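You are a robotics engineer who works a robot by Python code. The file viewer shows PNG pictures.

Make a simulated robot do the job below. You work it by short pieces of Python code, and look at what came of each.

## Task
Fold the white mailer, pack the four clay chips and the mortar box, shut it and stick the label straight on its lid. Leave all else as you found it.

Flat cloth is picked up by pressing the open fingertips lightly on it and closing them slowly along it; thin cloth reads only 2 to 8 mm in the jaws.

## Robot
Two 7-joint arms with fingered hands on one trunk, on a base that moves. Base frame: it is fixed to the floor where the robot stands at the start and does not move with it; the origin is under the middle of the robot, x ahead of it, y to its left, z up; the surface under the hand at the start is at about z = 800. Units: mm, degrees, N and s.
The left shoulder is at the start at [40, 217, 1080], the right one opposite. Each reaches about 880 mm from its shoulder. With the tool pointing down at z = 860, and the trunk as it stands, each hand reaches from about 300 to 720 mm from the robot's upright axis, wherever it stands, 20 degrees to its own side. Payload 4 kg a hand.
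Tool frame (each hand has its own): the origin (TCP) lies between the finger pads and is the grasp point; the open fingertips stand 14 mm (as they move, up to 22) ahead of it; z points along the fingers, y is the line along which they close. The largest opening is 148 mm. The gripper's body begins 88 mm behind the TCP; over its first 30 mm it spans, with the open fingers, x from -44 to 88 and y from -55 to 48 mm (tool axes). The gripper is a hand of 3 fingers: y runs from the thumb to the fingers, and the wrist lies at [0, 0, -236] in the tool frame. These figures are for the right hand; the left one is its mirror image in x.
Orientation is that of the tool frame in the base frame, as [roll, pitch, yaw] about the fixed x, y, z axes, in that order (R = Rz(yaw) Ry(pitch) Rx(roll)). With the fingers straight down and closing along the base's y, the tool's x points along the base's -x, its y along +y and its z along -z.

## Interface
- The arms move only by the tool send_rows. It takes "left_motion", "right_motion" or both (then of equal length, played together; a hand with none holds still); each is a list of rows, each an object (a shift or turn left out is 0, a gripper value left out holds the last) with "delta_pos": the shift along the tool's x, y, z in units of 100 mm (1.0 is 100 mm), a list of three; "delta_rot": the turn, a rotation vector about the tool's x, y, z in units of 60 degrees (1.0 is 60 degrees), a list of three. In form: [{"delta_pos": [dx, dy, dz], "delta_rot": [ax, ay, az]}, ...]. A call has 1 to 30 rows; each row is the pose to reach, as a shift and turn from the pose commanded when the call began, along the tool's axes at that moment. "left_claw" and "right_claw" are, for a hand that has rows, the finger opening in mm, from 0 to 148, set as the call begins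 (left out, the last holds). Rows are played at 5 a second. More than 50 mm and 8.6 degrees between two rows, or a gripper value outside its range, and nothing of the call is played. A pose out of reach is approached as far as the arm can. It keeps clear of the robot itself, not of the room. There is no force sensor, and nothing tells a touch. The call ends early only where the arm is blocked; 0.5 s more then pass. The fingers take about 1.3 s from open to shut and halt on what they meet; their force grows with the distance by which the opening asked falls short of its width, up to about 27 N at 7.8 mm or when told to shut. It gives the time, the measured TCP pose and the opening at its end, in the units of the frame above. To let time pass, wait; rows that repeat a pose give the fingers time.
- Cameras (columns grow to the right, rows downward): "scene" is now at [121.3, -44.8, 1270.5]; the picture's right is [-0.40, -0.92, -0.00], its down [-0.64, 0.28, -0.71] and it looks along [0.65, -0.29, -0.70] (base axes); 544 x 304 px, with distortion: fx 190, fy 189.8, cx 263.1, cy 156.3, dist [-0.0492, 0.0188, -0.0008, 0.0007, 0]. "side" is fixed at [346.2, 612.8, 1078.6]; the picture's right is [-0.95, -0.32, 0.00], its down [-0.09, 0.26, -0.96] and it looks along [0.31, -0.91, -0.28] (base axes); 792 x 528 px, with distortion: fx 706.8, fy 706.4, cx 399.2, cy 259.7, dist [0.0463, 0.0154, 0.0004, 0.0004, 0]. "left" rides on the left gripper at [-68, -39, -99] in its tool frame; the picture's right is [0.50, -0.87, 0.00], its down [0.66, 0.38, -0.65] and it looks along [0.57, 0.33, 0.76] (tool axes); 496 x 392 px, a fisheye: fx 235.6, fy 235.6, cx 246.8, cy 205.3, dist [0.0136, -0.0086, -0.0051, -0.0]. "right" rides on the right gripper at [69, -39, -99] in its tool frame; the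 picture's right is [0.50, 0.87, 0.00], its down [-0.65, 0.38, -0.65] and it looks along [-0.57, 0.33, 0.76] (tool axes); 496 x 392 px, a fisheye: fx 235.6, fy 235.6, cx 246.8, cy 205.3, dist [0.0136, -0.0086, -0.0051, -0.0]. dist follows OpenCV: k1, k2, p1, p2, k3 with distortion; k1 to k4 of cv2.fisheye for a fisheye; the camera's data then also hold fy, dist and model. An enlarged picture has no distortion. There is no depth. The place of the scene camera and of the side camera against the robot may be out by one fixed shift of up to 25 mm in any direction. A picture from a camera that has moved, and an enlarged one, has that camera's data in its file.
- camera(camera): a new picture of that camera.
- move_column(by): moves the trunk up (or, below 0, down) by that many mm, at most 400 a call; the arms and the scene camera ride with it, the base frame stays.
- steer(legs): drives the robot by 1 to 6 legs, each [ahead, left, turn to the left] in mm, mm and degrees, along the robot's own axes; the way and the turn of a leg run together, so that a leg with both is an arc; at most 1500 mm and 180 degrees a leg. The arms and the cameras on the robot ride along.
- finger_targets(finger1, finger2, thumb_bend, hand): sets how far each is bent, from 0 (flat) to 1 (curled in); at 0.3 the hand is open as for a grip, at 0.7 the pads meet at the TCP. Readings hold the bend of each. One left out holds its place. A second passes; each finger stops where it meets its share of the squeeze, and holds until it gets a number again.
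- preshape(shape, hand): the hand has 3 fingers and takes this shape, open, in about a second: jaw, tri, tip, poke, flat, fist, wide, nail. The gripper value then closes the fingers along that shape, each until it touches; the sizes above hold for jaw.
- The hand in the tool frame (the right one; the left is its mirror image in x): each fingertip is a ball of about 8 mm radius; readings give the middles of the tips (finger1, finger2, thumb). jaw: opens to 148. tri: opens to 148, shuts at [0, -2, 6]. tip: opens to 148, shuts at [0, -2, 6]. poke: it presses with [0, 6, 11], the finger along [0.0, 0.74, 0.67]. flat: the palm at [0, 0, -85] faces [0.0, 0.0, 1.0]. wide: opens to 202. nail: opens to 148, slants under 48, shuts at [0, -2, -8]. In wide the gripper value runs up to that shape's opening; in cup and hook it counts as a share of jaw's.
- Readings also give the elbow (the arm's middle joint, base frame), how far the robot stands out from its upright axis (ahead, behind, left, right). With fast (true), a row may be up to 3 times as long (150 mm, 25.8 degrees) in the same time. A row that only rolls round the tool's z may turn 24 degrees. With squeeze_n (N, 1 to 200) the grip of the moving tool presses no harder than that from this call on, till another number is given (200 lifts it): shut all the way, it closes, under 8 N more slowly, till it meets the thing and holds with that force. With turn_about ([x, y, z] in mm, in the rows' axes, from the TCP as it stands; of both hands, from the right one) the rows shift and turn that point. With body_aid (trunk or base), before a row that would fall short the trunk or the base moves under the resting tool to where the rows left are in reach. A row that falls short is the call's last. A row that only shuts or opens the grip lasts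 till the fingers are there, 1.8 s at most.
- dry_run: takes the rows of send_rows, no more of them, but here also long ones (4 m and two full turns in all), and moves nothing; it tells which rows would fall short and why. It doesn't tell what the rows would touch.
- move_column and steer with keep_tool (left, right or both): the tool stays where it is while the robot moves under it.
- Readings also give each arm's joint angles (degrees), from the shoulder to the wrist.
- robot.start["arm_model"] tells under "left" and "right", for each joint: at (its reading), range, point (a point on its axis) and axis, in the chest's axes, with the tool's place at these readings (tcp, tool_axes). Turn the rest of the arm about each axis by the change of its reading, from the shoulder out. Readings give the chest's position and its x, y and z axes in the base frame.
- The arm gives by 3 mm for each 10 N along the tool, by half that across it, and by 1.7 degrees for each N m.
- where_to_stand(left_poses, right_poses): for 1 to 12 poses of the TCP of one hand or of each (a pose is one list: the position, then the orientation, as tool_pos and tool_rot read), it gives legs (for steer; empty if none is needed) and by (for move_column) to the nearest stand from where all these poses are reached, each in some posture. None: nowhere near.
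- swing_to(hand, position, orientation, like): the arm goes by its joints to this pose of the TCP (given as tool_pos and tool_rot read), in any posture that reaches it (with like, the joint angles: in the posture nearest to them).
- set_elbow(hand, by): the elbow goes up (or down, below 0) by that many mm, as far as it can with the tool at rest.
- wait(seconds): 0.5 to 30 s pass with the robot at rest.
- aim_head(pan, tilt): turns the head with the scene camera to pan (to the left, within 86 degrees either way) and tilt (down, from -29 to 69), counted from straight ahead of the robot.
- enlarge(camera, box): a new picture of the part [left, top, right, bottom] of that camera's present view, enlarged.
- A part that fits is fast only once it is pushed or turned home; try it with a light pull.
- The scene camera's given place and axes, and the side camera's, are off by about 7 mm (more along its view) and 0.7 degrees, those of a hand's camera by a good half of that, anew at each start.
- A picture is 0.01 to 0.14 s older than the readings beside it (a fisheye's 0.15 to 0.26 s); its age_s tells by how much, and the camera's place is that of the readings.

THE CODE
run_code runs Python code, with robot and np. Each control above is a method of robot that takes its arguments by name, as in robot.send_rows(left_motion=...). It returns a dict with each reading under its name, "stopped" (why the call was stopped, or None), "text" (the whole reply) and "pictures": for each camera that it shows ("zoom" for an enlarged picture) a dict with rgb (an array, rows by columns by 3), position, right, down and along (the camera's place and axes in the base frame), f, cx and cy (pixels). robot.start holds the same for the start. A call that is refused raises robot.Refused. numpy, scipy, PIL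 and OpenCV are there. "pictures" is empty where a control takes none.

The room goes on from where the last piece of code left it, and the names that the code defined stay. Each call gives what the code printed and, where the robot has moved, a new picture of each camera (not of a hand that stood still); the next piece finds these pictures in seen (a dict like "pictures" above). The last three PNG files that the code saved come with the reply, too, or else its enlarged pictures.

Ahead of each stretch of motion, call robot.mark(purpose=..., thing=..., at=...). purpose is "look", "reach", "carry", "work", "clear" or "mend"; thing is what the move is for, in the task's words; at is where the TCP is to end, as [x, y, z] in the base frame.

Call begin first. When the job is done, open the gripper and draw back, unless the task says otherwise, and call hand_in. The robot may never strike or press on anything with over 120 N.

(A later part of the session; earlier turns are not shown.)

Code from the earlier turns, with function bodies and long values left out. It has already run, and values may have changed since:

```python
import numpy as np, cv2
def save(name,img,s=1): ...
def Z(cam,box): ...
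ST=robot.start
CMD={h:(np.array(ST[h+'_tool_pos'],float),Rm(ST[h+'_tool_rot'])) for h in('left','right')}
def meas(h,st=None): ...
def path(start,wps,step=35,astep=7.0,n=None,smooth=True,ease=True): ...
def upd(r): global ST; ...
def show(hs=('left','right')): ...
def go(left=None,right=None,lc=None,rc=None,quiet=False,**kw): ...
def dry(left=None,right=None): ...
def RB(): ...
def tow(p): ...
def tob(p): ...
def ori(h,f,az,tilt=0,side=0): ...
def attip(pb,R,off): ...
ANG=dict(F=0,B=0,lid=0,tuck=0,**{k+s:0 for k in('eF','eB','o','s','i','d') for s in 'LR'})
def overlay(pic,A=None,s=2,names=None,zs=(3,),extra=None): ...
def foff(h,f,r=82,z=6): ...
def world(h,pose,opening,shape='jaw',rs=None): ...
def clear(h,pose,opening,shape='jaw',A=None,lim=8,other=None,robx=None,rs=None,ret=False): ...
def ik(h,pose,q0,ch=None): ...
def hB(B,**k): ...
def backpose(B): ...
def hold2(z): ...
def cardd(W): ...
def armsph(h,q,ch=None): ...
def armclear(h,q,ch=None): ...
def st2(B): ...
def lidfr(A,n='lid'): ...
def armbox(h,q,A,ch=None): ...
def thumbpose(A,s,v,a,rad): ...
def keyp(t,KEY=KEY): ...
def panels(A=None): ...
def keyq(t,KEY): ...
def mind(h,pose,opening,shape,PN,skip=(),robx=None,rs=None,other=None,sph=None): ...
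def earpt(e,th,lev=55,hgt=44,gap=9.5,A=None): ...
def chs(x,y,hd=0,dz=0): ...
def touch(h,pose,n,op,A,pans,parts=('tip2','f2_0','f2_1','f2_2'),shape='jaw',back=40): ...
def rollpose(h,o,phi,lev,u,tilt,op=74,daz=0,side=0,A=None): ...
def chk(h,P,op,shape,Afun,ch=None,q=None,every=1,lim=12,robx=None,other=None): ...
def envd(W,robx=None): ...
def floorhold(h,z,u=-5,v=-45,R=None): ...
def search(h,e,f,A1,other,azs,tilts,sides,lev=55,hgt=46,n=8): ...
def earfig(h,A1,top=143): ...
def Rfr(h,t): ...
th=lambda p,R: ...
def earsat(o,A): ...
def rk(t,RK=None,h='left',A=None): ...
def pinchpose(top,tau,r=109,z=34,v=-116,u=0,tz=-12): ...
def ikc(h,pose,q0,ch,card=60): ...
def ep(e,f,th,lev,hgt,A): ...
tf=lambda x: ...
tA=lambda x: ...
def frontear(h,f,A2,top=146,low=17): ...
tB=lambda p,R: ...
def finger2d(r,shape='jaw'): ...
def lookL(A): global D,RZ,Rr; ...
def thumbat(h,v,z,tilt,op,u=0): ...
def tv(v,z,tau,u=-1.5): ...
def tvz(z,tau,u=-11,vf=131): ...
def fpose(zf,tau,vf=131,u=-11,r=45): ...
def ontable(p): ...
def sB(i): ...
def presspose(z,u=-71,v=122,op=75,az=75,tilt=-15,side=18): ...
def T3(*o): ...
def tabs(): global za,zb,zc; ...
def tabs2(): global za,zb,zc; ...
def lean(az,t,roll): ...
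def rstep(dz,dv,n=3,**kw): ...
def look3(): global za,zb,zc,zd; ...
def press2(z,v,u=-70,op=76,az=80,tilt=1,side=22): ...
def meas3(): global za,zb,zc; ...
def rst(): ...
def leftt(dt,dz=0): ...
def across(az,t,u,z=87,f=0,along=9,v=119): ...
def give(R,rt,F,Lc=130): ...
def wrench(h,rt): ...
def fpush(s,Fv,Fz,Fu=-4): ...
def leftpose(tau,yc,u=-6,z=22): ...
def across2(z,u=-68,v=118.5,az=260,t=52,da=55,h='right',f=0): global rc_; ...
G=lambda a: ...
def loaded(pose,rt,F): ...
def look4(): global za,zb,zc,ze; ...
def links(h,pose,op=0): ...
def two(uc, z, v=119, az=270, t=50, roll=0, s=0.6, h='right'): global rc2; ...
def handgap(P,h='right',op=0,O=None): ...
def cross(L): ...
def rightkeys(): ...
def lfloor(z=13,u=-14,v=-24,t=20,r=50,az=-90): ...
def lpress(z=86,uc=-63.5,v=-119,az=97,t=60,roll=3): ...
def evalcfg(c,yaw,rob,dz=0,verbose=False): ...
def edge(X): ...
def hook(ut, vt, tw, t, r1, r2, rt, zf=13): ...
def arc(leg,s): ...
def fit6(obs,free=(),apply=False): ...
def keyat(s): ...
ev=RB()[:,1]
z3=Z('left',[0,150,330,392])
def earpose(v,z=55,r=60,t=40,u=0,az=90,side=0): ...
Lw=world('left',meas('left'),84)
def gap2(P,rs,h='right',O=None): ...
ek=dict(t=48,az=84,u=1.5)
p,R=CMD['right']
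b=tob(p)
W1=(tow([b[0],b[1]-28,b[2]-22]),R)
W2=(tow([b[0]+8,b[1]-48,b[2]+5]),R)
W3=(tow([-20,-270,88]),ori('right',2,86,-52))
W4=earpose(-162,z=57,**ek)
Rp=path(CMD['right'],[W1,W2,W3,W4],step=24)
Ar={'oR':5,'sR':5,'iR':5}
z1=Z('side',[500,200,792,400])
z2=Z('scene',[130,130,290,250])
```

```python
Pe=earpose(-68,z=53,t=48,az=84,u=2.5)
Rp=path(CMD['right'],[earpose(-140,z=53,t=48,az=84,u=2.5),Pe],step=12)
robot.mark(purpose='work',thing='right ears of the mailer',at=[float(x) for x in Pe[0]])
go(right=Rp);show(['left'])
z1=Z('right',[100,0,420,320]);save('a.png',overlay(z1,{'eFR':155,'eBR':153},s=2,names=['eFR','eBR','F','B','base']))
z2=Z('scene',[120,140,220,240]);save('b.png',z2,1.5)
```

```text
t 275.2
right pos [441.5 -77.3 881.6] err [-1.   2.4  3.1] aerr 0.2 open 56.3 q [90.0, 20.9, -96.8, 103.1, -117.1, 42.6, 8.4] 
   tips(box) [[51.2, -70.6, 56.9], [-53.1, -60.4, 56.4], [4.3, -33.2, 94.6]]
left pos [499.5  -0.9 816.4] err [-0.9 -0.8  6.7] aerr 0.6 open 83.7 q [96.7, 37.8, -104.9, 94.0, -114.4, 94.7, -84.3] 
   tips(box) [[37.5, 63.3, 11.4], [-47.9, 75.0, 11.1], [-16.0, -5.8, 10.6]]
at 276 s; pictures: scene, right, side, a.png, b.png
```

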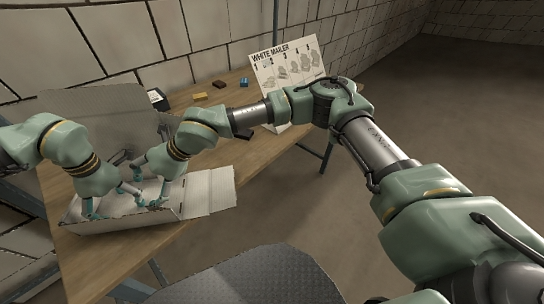

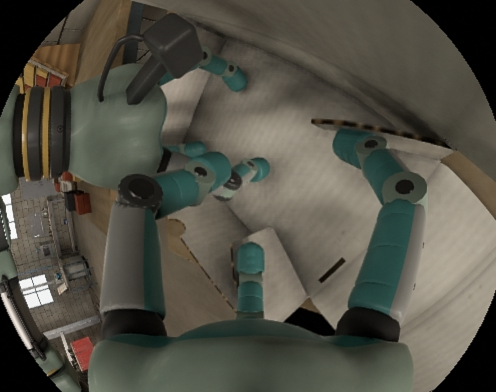

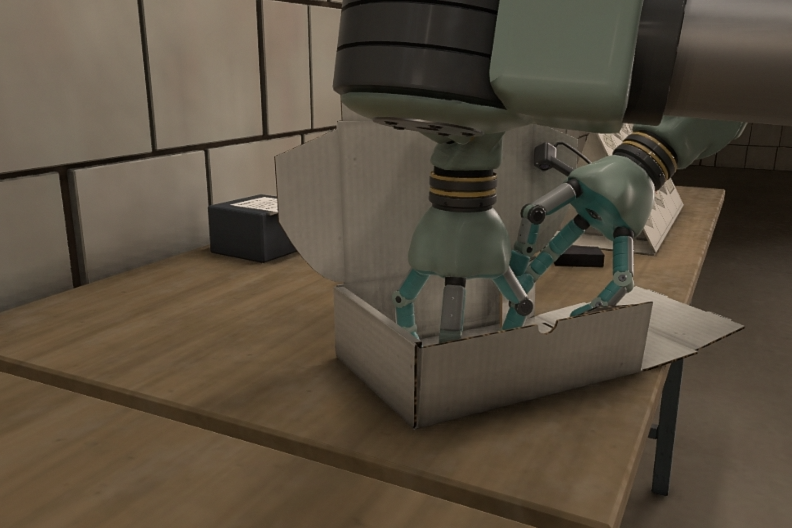

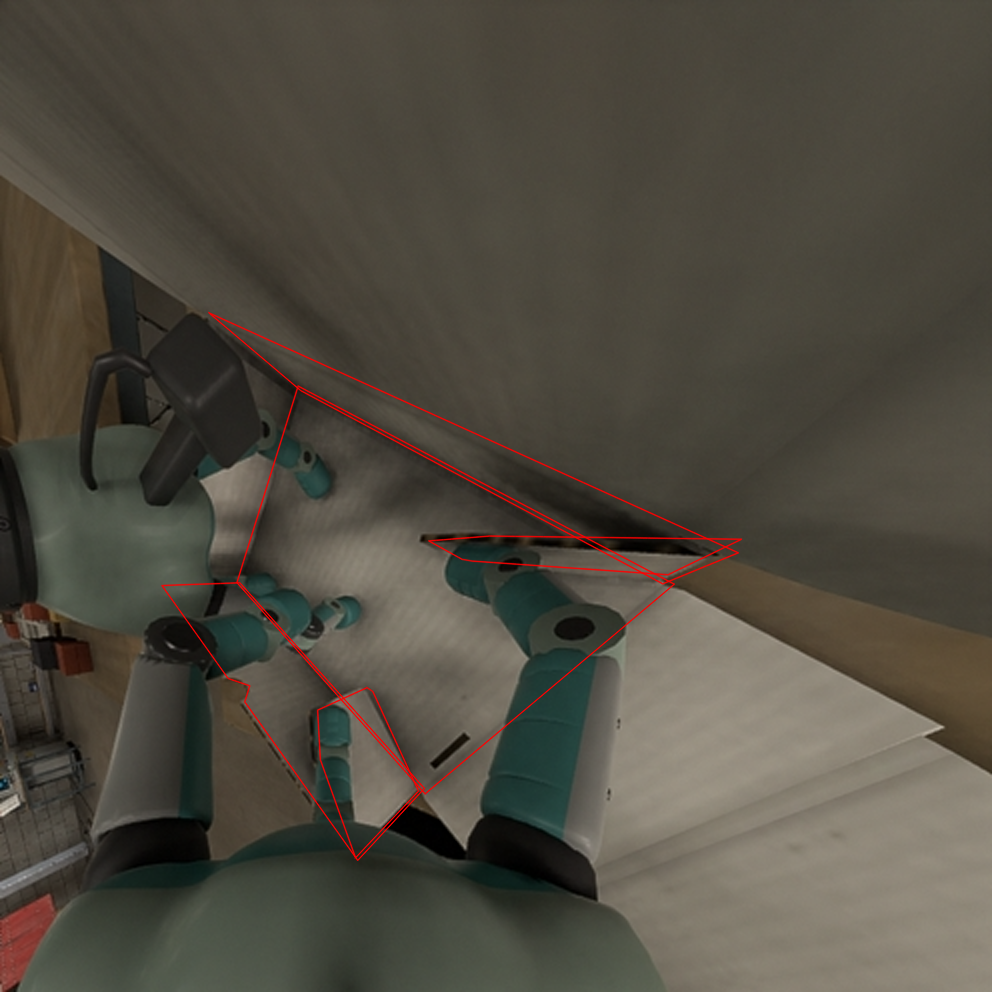

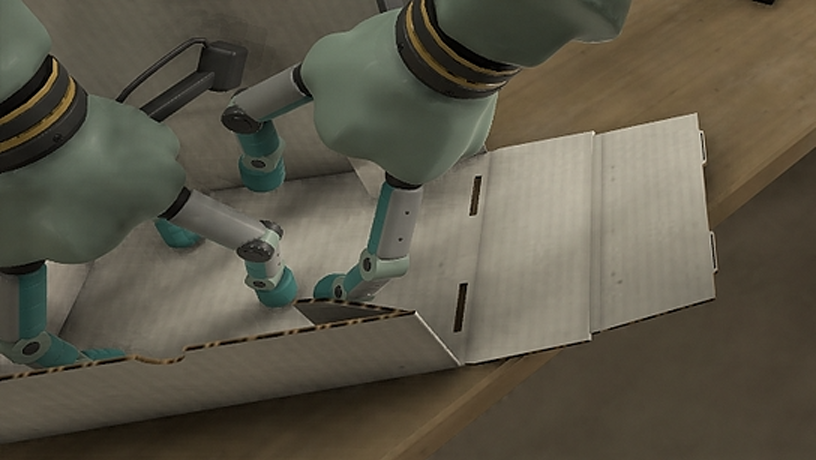

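```python
robot.mark(purpose='work',thing='right ears of the mailer',at=[float(x) for x in Pe[0]])
upd(robot.finger_targets(finger1=0.33,finger2=0.34,hand='right'));show(['right']);print(ST['right_fingertips'],ST['right_bend'])
z1=Z('right',[100,0,420,320]);save('a.png',overlay(z1,{'eFR':166,'eBR':165},s=2,names=['eFR','eBR','F','B','base']))
z2=Z('scene',[120,140,220,240]);save('b.png',overlay(z2,{'eFR':166,'eBR':165},s=1.5,names=['eFR','eBR','F','B']))
```

```text
right pos [441.4 -77.  881.4] err [-1.1  2.7  2.9] aerr 0.2 open 73.7 q [89.9, 20.9, -96.8, 103.1, -117.0, 42.6, 8.3] 
   tips(box) [[64.2, -80.0, 48.6], [-52.5, -60.1, 55.5], [4.0, -33.0, 94.4]]
[[65.5, 39.6, 5.9], [-52.7, 29.6, 7.3], [0.6, -21.4, 5.6]] [0.33, 0.42, 0.64]
at 278 s; pictures: scene, right, side, a.png, b.png
```

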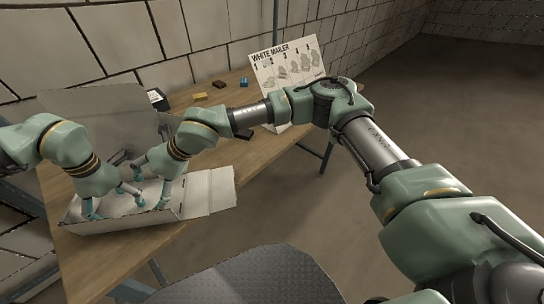

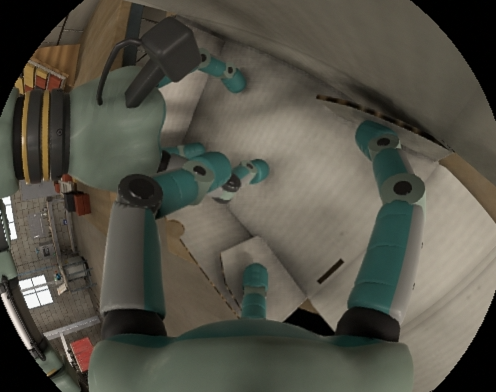

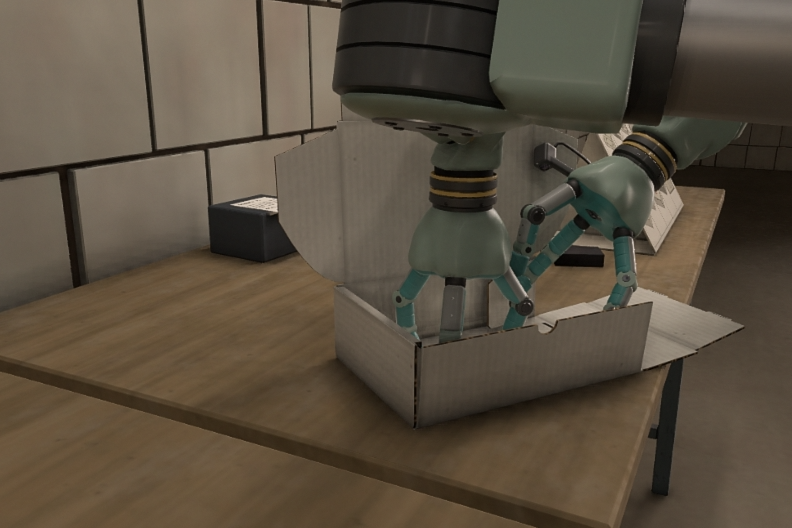

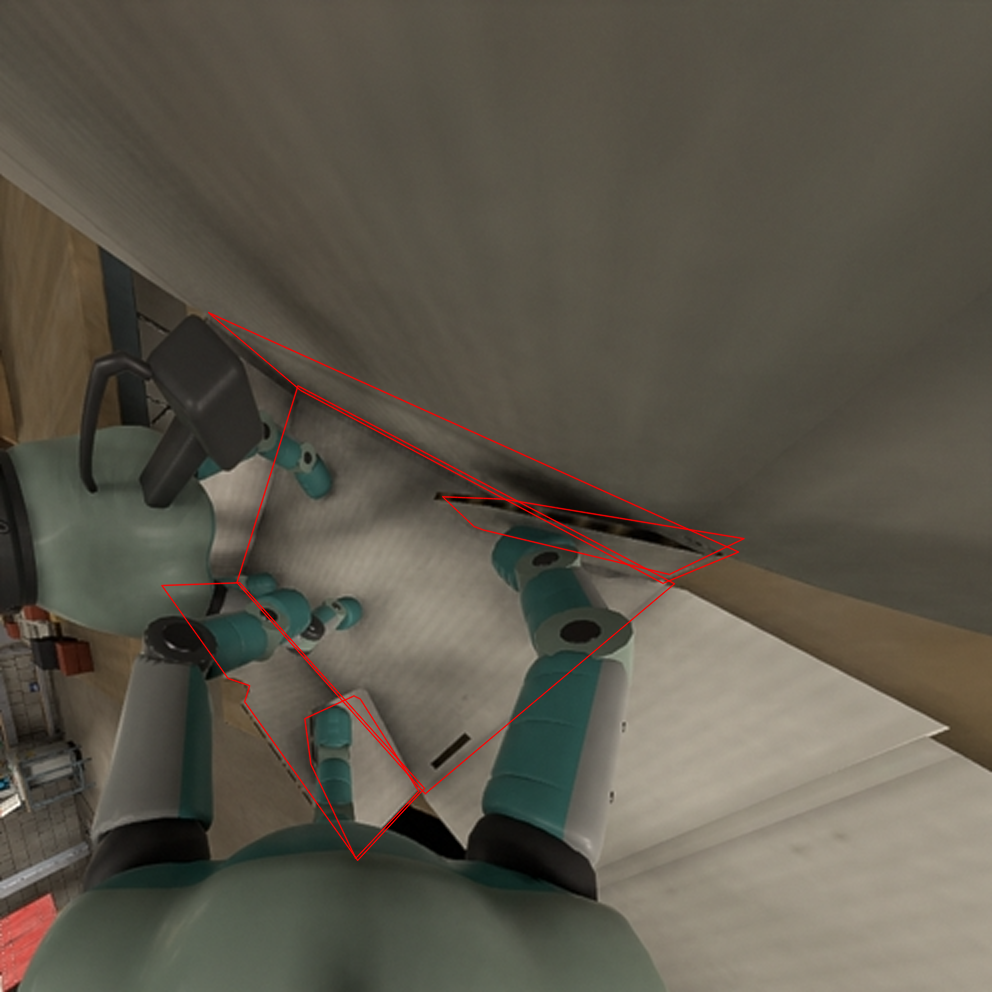

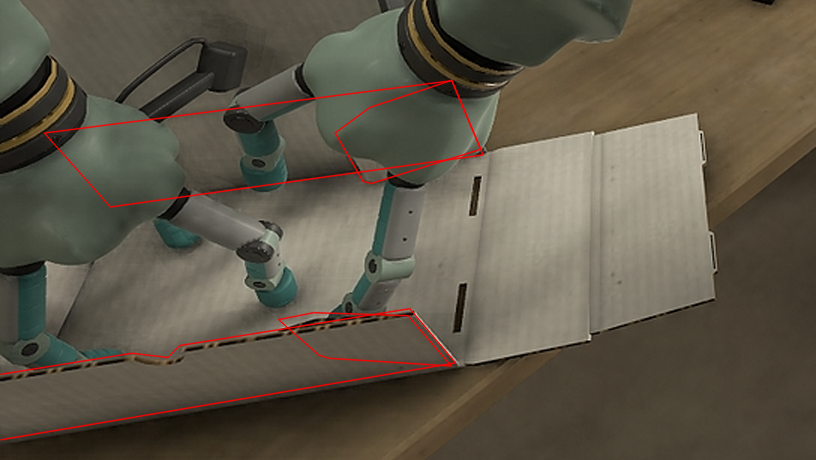

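```python
z1=Z('right',[200,80,460,340]);save('a.png',overlay(z1,{'eFR':166,'eBR':165},s=2,names=['eFR','eBR','F','B','base']))
z2=Z('scene',[150,170,210,230]);save('b.png',overlay(z2,{'eFR':166,'eBR':165},s=1.5,names=['eFR','F']))
```

```text
at 278 s; pictures: a.png, b.png
```

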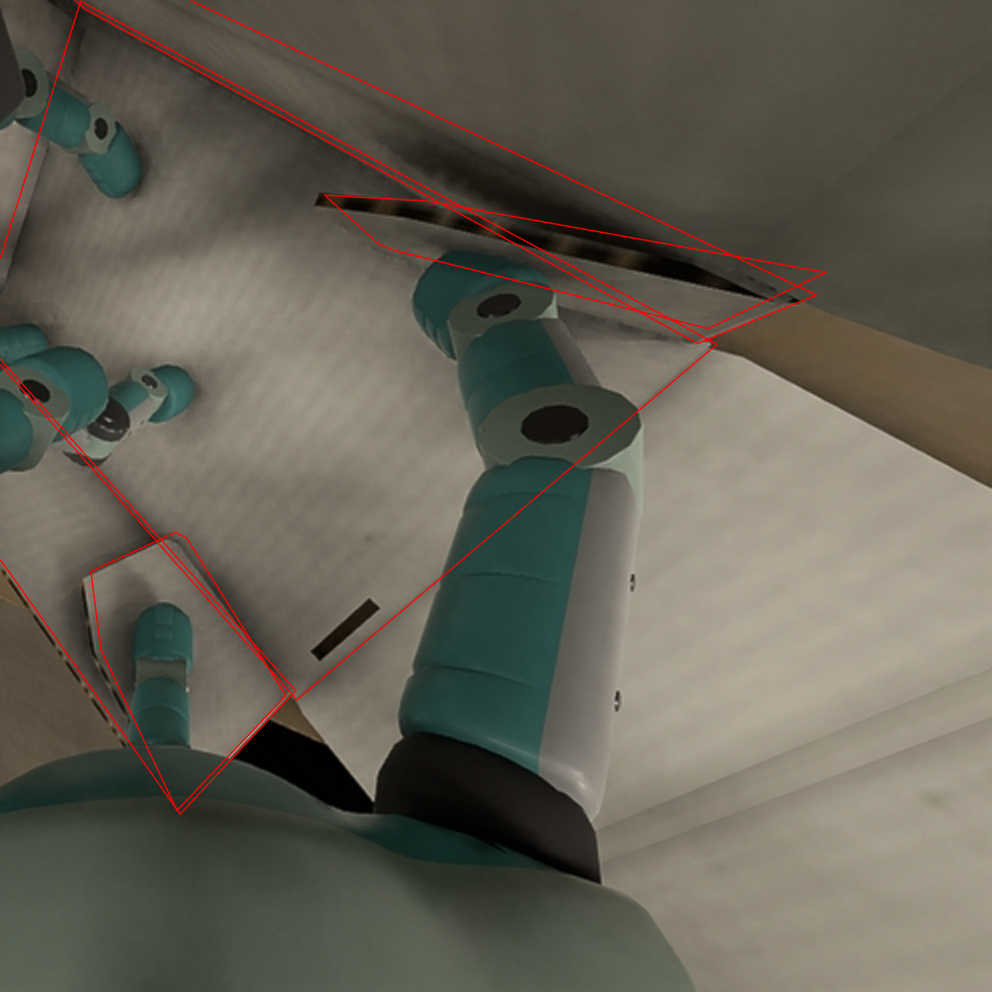

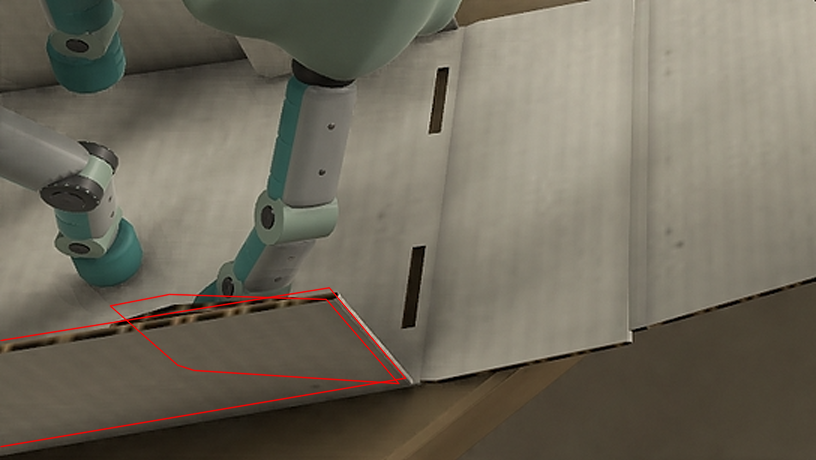

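```python
Pb=earpose(-185,z=60,t=50,az=85,u=-2)
robot.mark(purpose='clear',thing='right ears of the mailer',at=[float(x) for x in Pb[0]])
go(right=path(CMD['right'],[earpose(-120,z=55,t=48,az=84,u=2),Pb],step=20))
z1=Z('side',[500,200,792,400]);save('a.png',overlay(z1,{'eFR':88,'eBR':88,'oR':2,'sR':6,'iR':6},s=1.5))
z2=Z('right',[130,0,410,280]);save('b.png',overlay(z2,{'eFR':88,'eBR':88,'oR':2,'sR':6,'iR':6},s=2))
```

```text
t 279.8
right pos [ 356.2 -160.3  889.5] err [-1.4  1.3  3.5] aerr 0.2 open 73.5 q [90.7, 40.5, -97.7, 117.1, -109.7, 39.0, -1.0] 
   tips(box) [[61.6, -195.6, 57.6], [-75.6, -180.1, 69.0], [-0.4, -152.5, 103.1]]
at 280 s; pictures: scene, right, side, a.png, b.png
```

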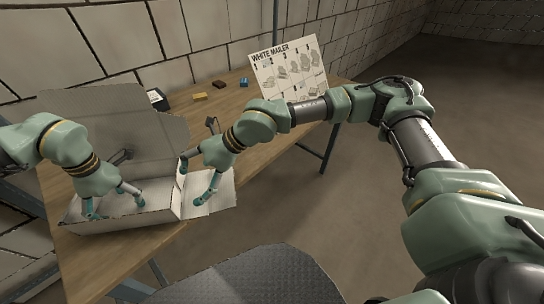

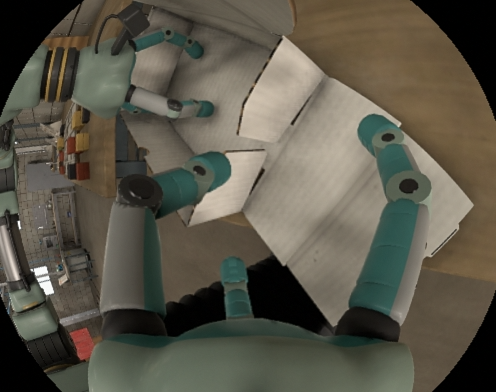

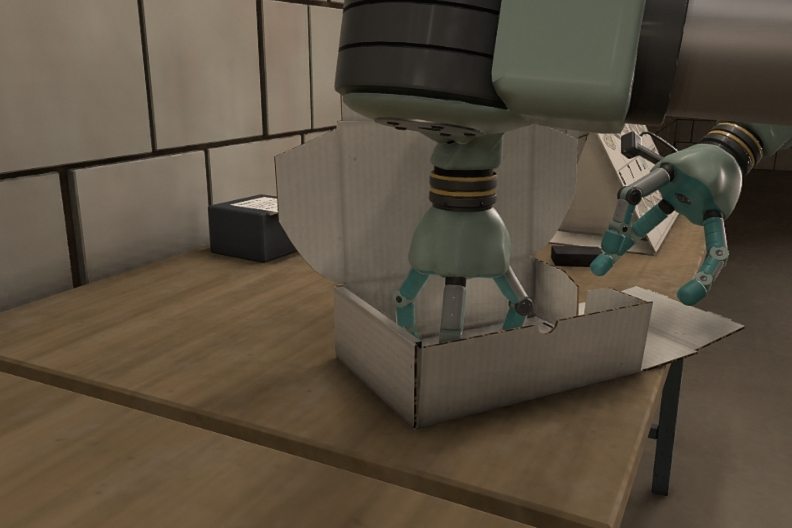

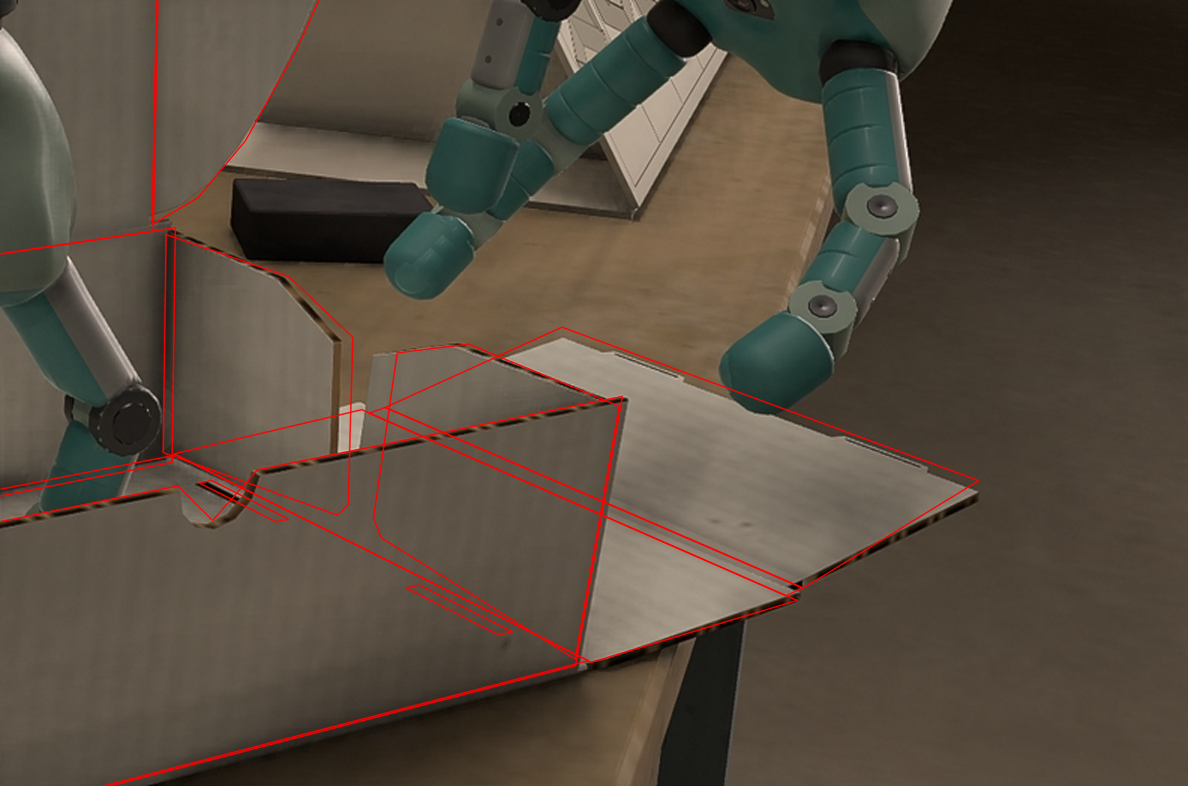

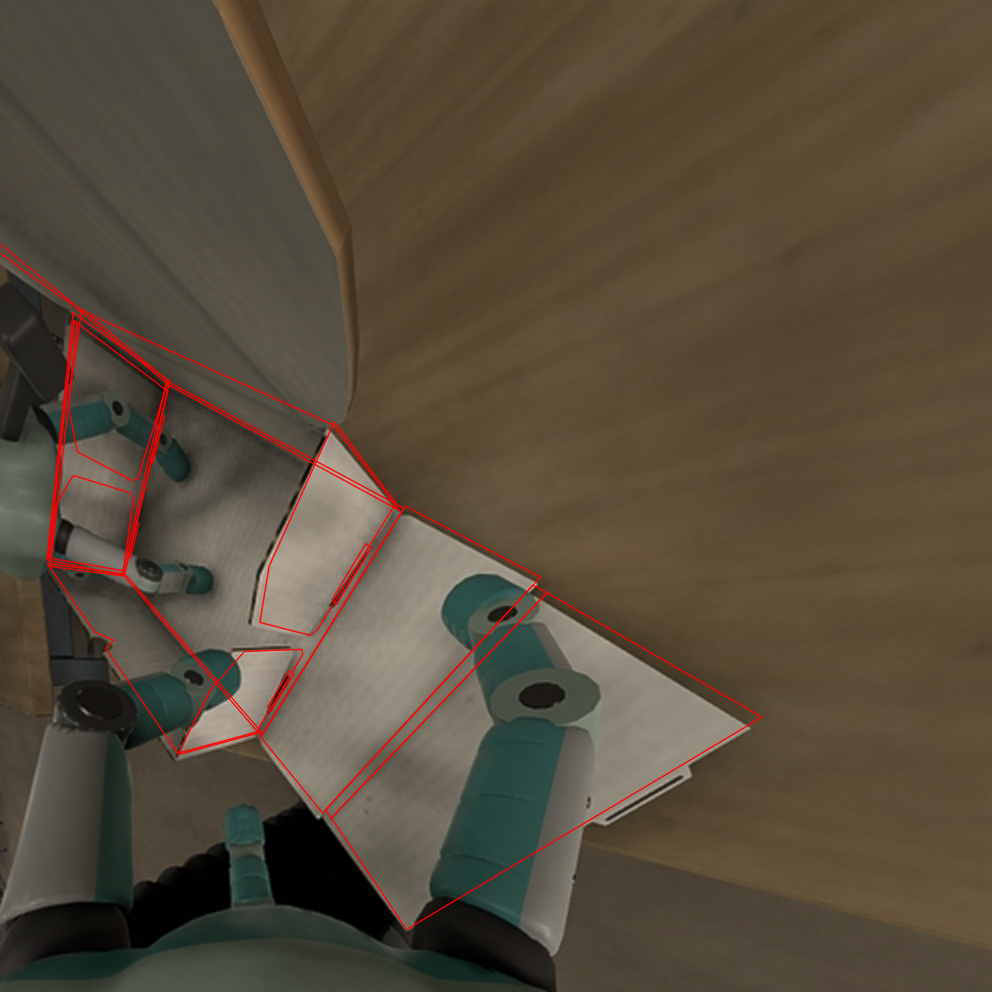

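```python
ANG.update(eFR=93.9,eBR=92.7,oR=1.5,sR=5,iR=5)
KEYS=[(1.5,10,58,-54,72),(20,15,54,-57,65),(45,17,52,-46,54),(70,18,50,-28,43),(86,22,57,-16,35),(87,50,52,-12,24),(88,95,47,-12,18)]
S=np.linspace(0,4,13);PS=[rollpose('right',*keyat(s))[1] for s in S]
K0=PS[0];print(tob(K0[0]).round())
W=[(tow([-30,-280,70]),ori('right',2,88,-58)),(K0[0]-50*ev+[0,0,35],ori('right',2,90,-68)),(K0[0]-36*ev-[0,0,4],K0[1]),(K0[0]-12*ev-[0,0,9],K0[1])]
R1=path(CMD['right'],W,step=26,ease=False)
R2=path(R1[-1],PS[1:],step=22,astep=5)
for P in R1: print(tob(P[0]).round(),clear('right',P,74,lim=14))
print([mind('right',P,74,'jaw',{})[0] for P in R2],len(R1),len(R2))
```

```text
[ -54. -285.  -46.]
[  -7. -199.   86.] 
[ -14. -226.   83.] 
[ -20. -250.   79.] 
[ -27. -271.   73.] 
[ -34. -289.   65.] 
[ -42. -308.   48.] 
[ -49. -324.   24.] 
[ -54. -334.   -1.] 
[ -54. -333.  -26.] 
[ -54. -322.  -49.] 
[ -54. -297.  -55.] 
[37.7, 26.9, 18.3, 16.0, 11.1, 16.8, 34.6, 51.3, 64.0, 73.2, 81.5, 87.2, 91.2] 11 13
at 280 s; pictures: none, as the robot has not moved
```

```python
robot.mark(purpose='work',thing='right side wall of the mailer',at=[float(x) for x in R2[-1][0]])
go(right=R1+R2,rc=74);show(['left'])
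A=rollpose('right',*keyat(4))[0]
z1=Z('side',[480,160,772,390]);save('a.png',overlay(z1,A,s=1.5,names=['F','eFR','eBR','oR','iR']))
z2=Z('scene',[120,120,270,240]);save('b.png',overlay(z2,A,s=1.5,names=['F','eFR','eBR','oR','iR']))
```

```text
t 285.1
right pos [ 351.5 -144.1  919. ] err [-1.4  0.1  2.8] aerr 0.2 open 73.5 q [124.6, 21.7, -132.4, 112.5, -62.6, 23.5, -19.6] 
   tips(box) [[22.0, -178.0, 101.5], [-56.4, -176.2, 102.4], [-16.8, -121.9, 140.9]]
left pos [498.3  -1.2 817. ] err [-2.1 -1.1  7.3] aerr 0.7 open 84.0 q [96.3, 37.7, -104.9, 93.9, -114.6, 94.5, -84.1] 
   tips(box) [[36.4, 61.7, 11.8], [-48.6, 73.8, 11.7], [-16.5, -6.9, 11.2]]
at 285 s; pictures: scene, right, side, a.png, b.png
```

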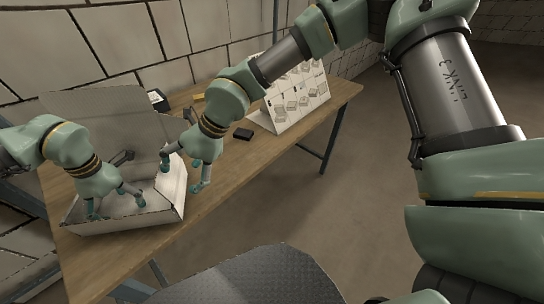

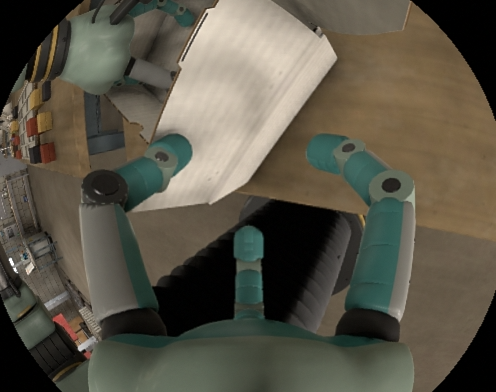

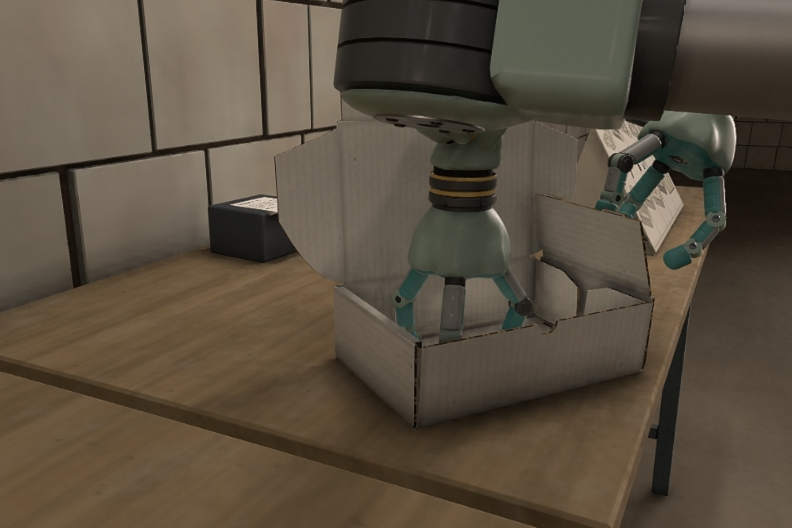

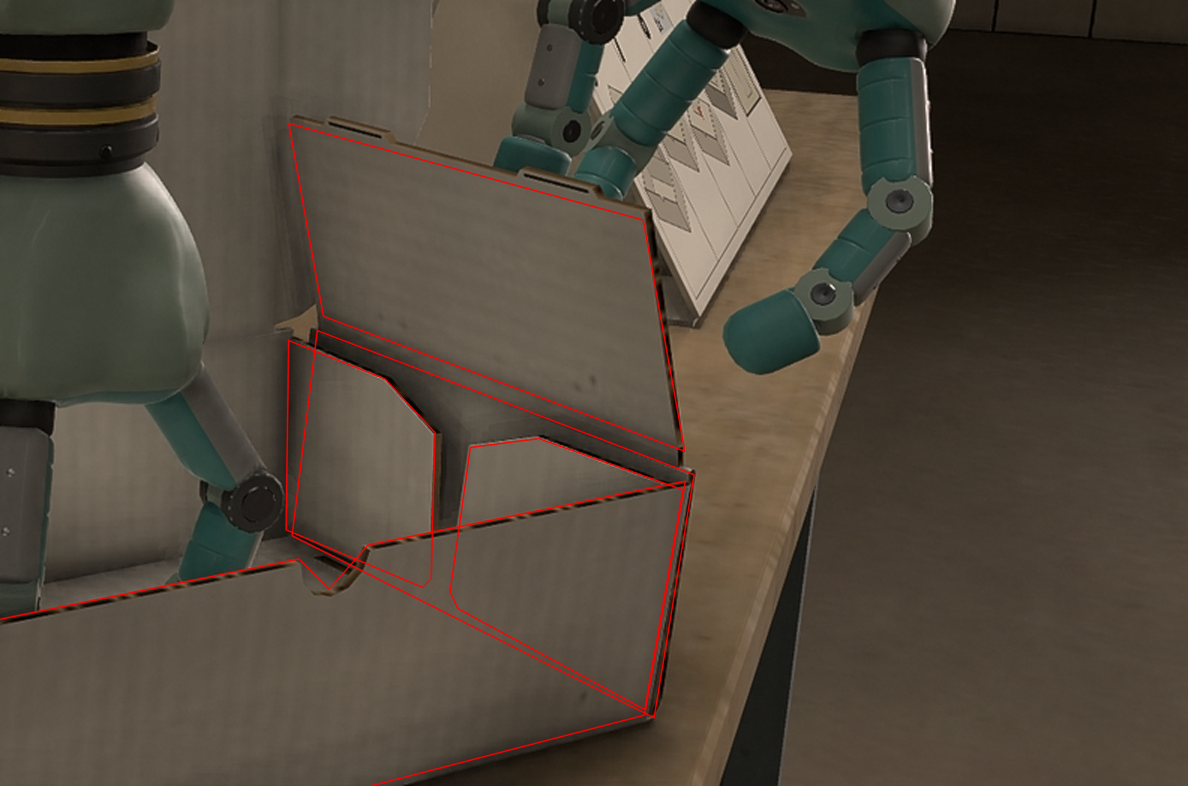

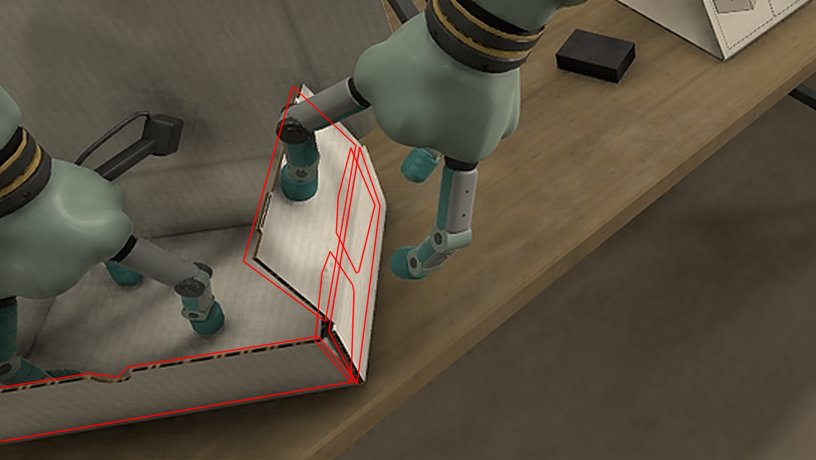

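```python
def dipose(d,tau,vf=-134.5,u=-12,r=45):
    R=ori('right',2,90,-tau);vt=vf+1.5*r*np.cos(np.radians(tau));s=np.radians((90+d)/2);H=np.array([-125.1+6.5*np.sin(s),74.2+6.5*np.cos(s)])
    a=np.radians(d);L=(vt-H[0]-10*np.sin(a))/np.cos(a);zt=H[1]-L*np.sin(a)+10*np.cos(a)
    return attip([u,vt,zt],R,foff('right',2,r)),L
W=[rollpose('right',*keyat(4.5))[1],rollpose('right',*keyat(5))[1],rollpose('right',89,72,49,-12,24)[1],dipose(0,25,-137)[0],dipose(18,24)[0]]
Rp=path(CMD['right'],W,step=14,astep=4)
for P in Rp: print(links('right',P,74)[[0,2],3].round().tolist(),handgap(P,op=74,O=world('left',meas('left'),84))[0],clear('right',P,74,A={'oR':90,'sR':54,'iR':54},lim=3))
dry(right=Rp+path(Rp[-1],[dipose(48,11)[0]]))
```

```text
[[24.0, -171.0, 99.0], [-15.0, -114.0, 136.0]] 97.6 
[[25.0, -166.0, 98.0], [-14.0, -107.0, 132.0]] 89.6 
[[26.0, -160.0, 97.0], [-13.0, -99.0, 126.0]] 79.7 
[[27.0, -150.0, 90.0], [-12.0, -89.0, 118.0]] 66.4 
[[27.0, -141.0, 77.0], [-12.0, -79.0, 104.0]] 51.5 
[[27.0, -138.0, 64.0], [-12.0, -76.0, 92.0]] 43.3 
[[27.0, -136.0, 54.0], [-12.0, -74.0, 82.0]] 37.4 oR:tip1=1.2 oR:tip0=1.2
[[27.0, -135.0, 46.0], [-12.0, -73.0, 73.0]] 33.9 oR:tip0=-0.1 oR:tip1=-0.1 iR:tip2=0.4
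every row is in reach
right fingertips at the last pose, as now bent (base frame): [[400.0, -155.0, 825.0], [345.0, -100.0, 825.0], [418.0, -79.0, 838.0]]
at 285 s; pictures: scene, side
```

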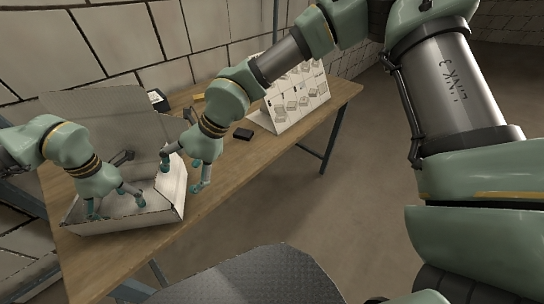

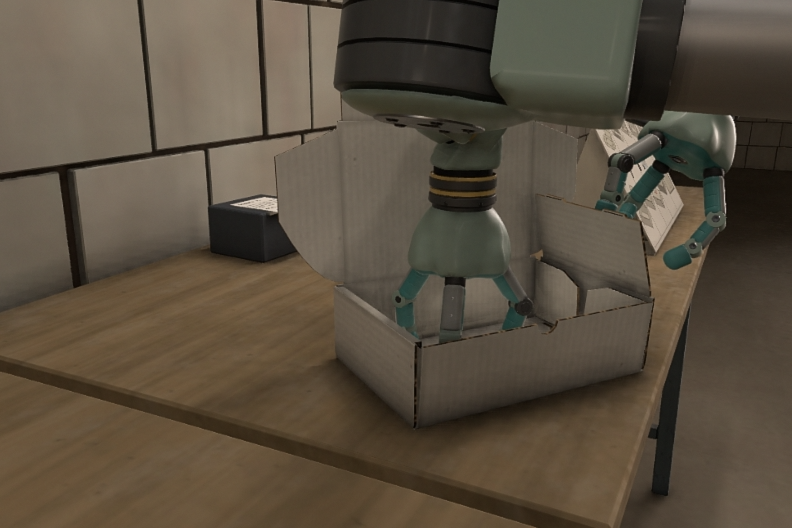

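```python
robot.mark(purpose='work',thing='right side wall of the mailer',at=[float(x) for x in Rp[-1][0]])
go(right=Rp);print(wrench('right',foff('right',2,45)),ST['right_fingertips'])
def lookR(A):
    global z1,z2,z3
    z1=Z('side',[510,230,700,380]);save('a.png',overlay(z1,A,s=1.3,names=['F','oR','iR']))
    z2=Z('scene',[140,160,220,240]);z3=Z('right',[200,0,400,200]);save('b.png',overlay(z2,A,s=1.5,names=['F','oR','iR']));save('c.png',z3,1.6)
lookR({'oR':90,'sR':54,'iR':54})
```

```text
t 287.3
right pos [ 386.4 -114.6  863.2] err [-0.3  0.2  3.6] aerr 0.4 open 74.1 q [120.0, 6.9, -133.7, 100.9, -63.1, 30.5, -17.7] 
   tips(box) [[27.0, -135.7, 49.3], [-51.4, -134.0, 49.5], [-12.2, -73.1, 77.0]]
[-0.7 -4.4  8.6] [[39.2, 23.7, 5.7], [-39.2, 21.7, 6.0], [0.4, -44.9, 5.8]]
at 287 s; pictures: scene, right, side, a.png, b.png, c.png
```

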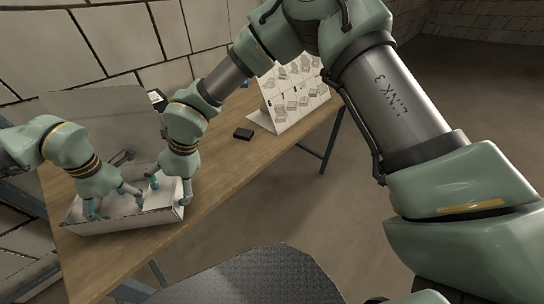

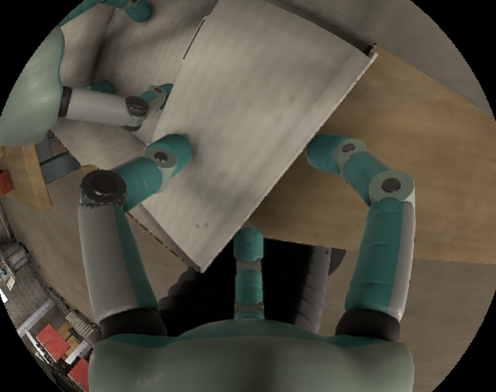

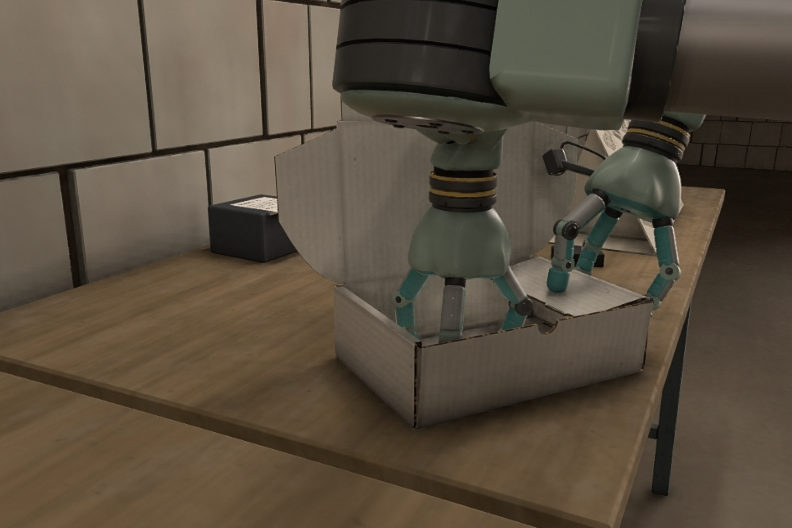

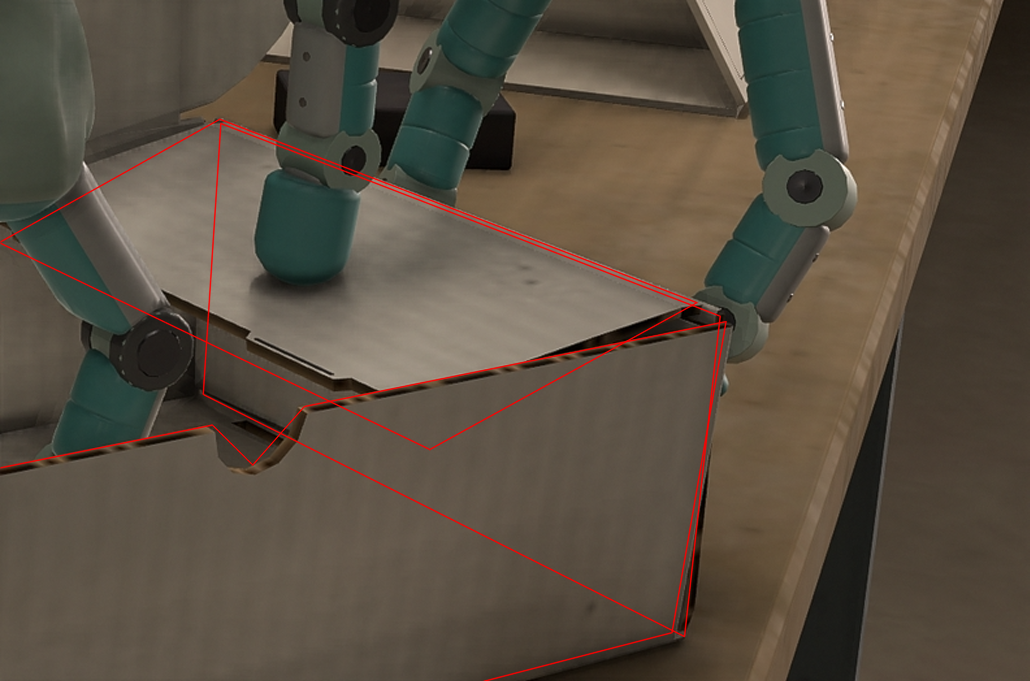

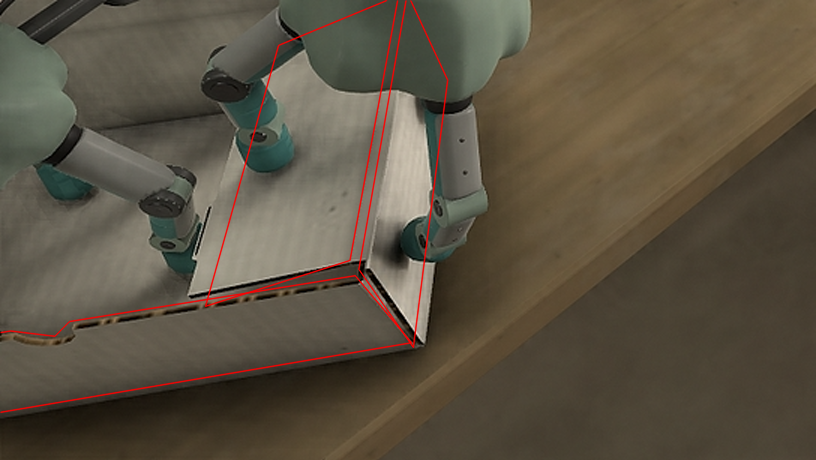

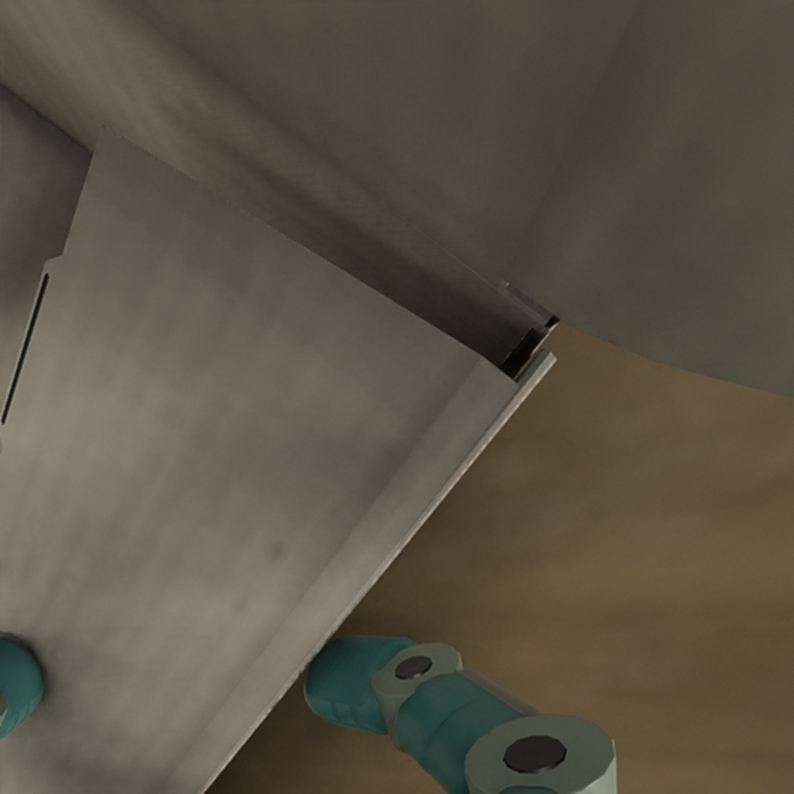

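```python
P,L=dipose(43,15);print(L)
robot.mark(purpose='work',thing='right side wall of the mailer',at=[float(x) for x in P[0]])
go(right=path(CMD['right'],[dipose(32,20)[0],P],step=9,astep=3));print(wrench('right',foff('right',2,45)),ST['right_fingertips'])
lookR({'oR':90,'sR':64,'iR':64})
```

```text
58.821223021285356
t 288.7
right pos [ 387.1 -111.7  841.2] err [-1.   1.6  3.9] aerr 0.4 open 73.3 q [118.7, 0.7, -134.7, 94.8, -62.3, 39.7, -20.9] 
   tips(box) [[25.4, -135.1, 30.1], [-53.0, -133.5, 30.7], [-13.6, -69.1, 48.2]]
[-2.7 -3.6 10.3] [[39.2, 23.7, 5.7], [-39.2, 21.7, 6.0], [0.4, -44.9, 5.8]]
at 289 s; pictures: scene, right, side, a.png, b.png, c.png
```

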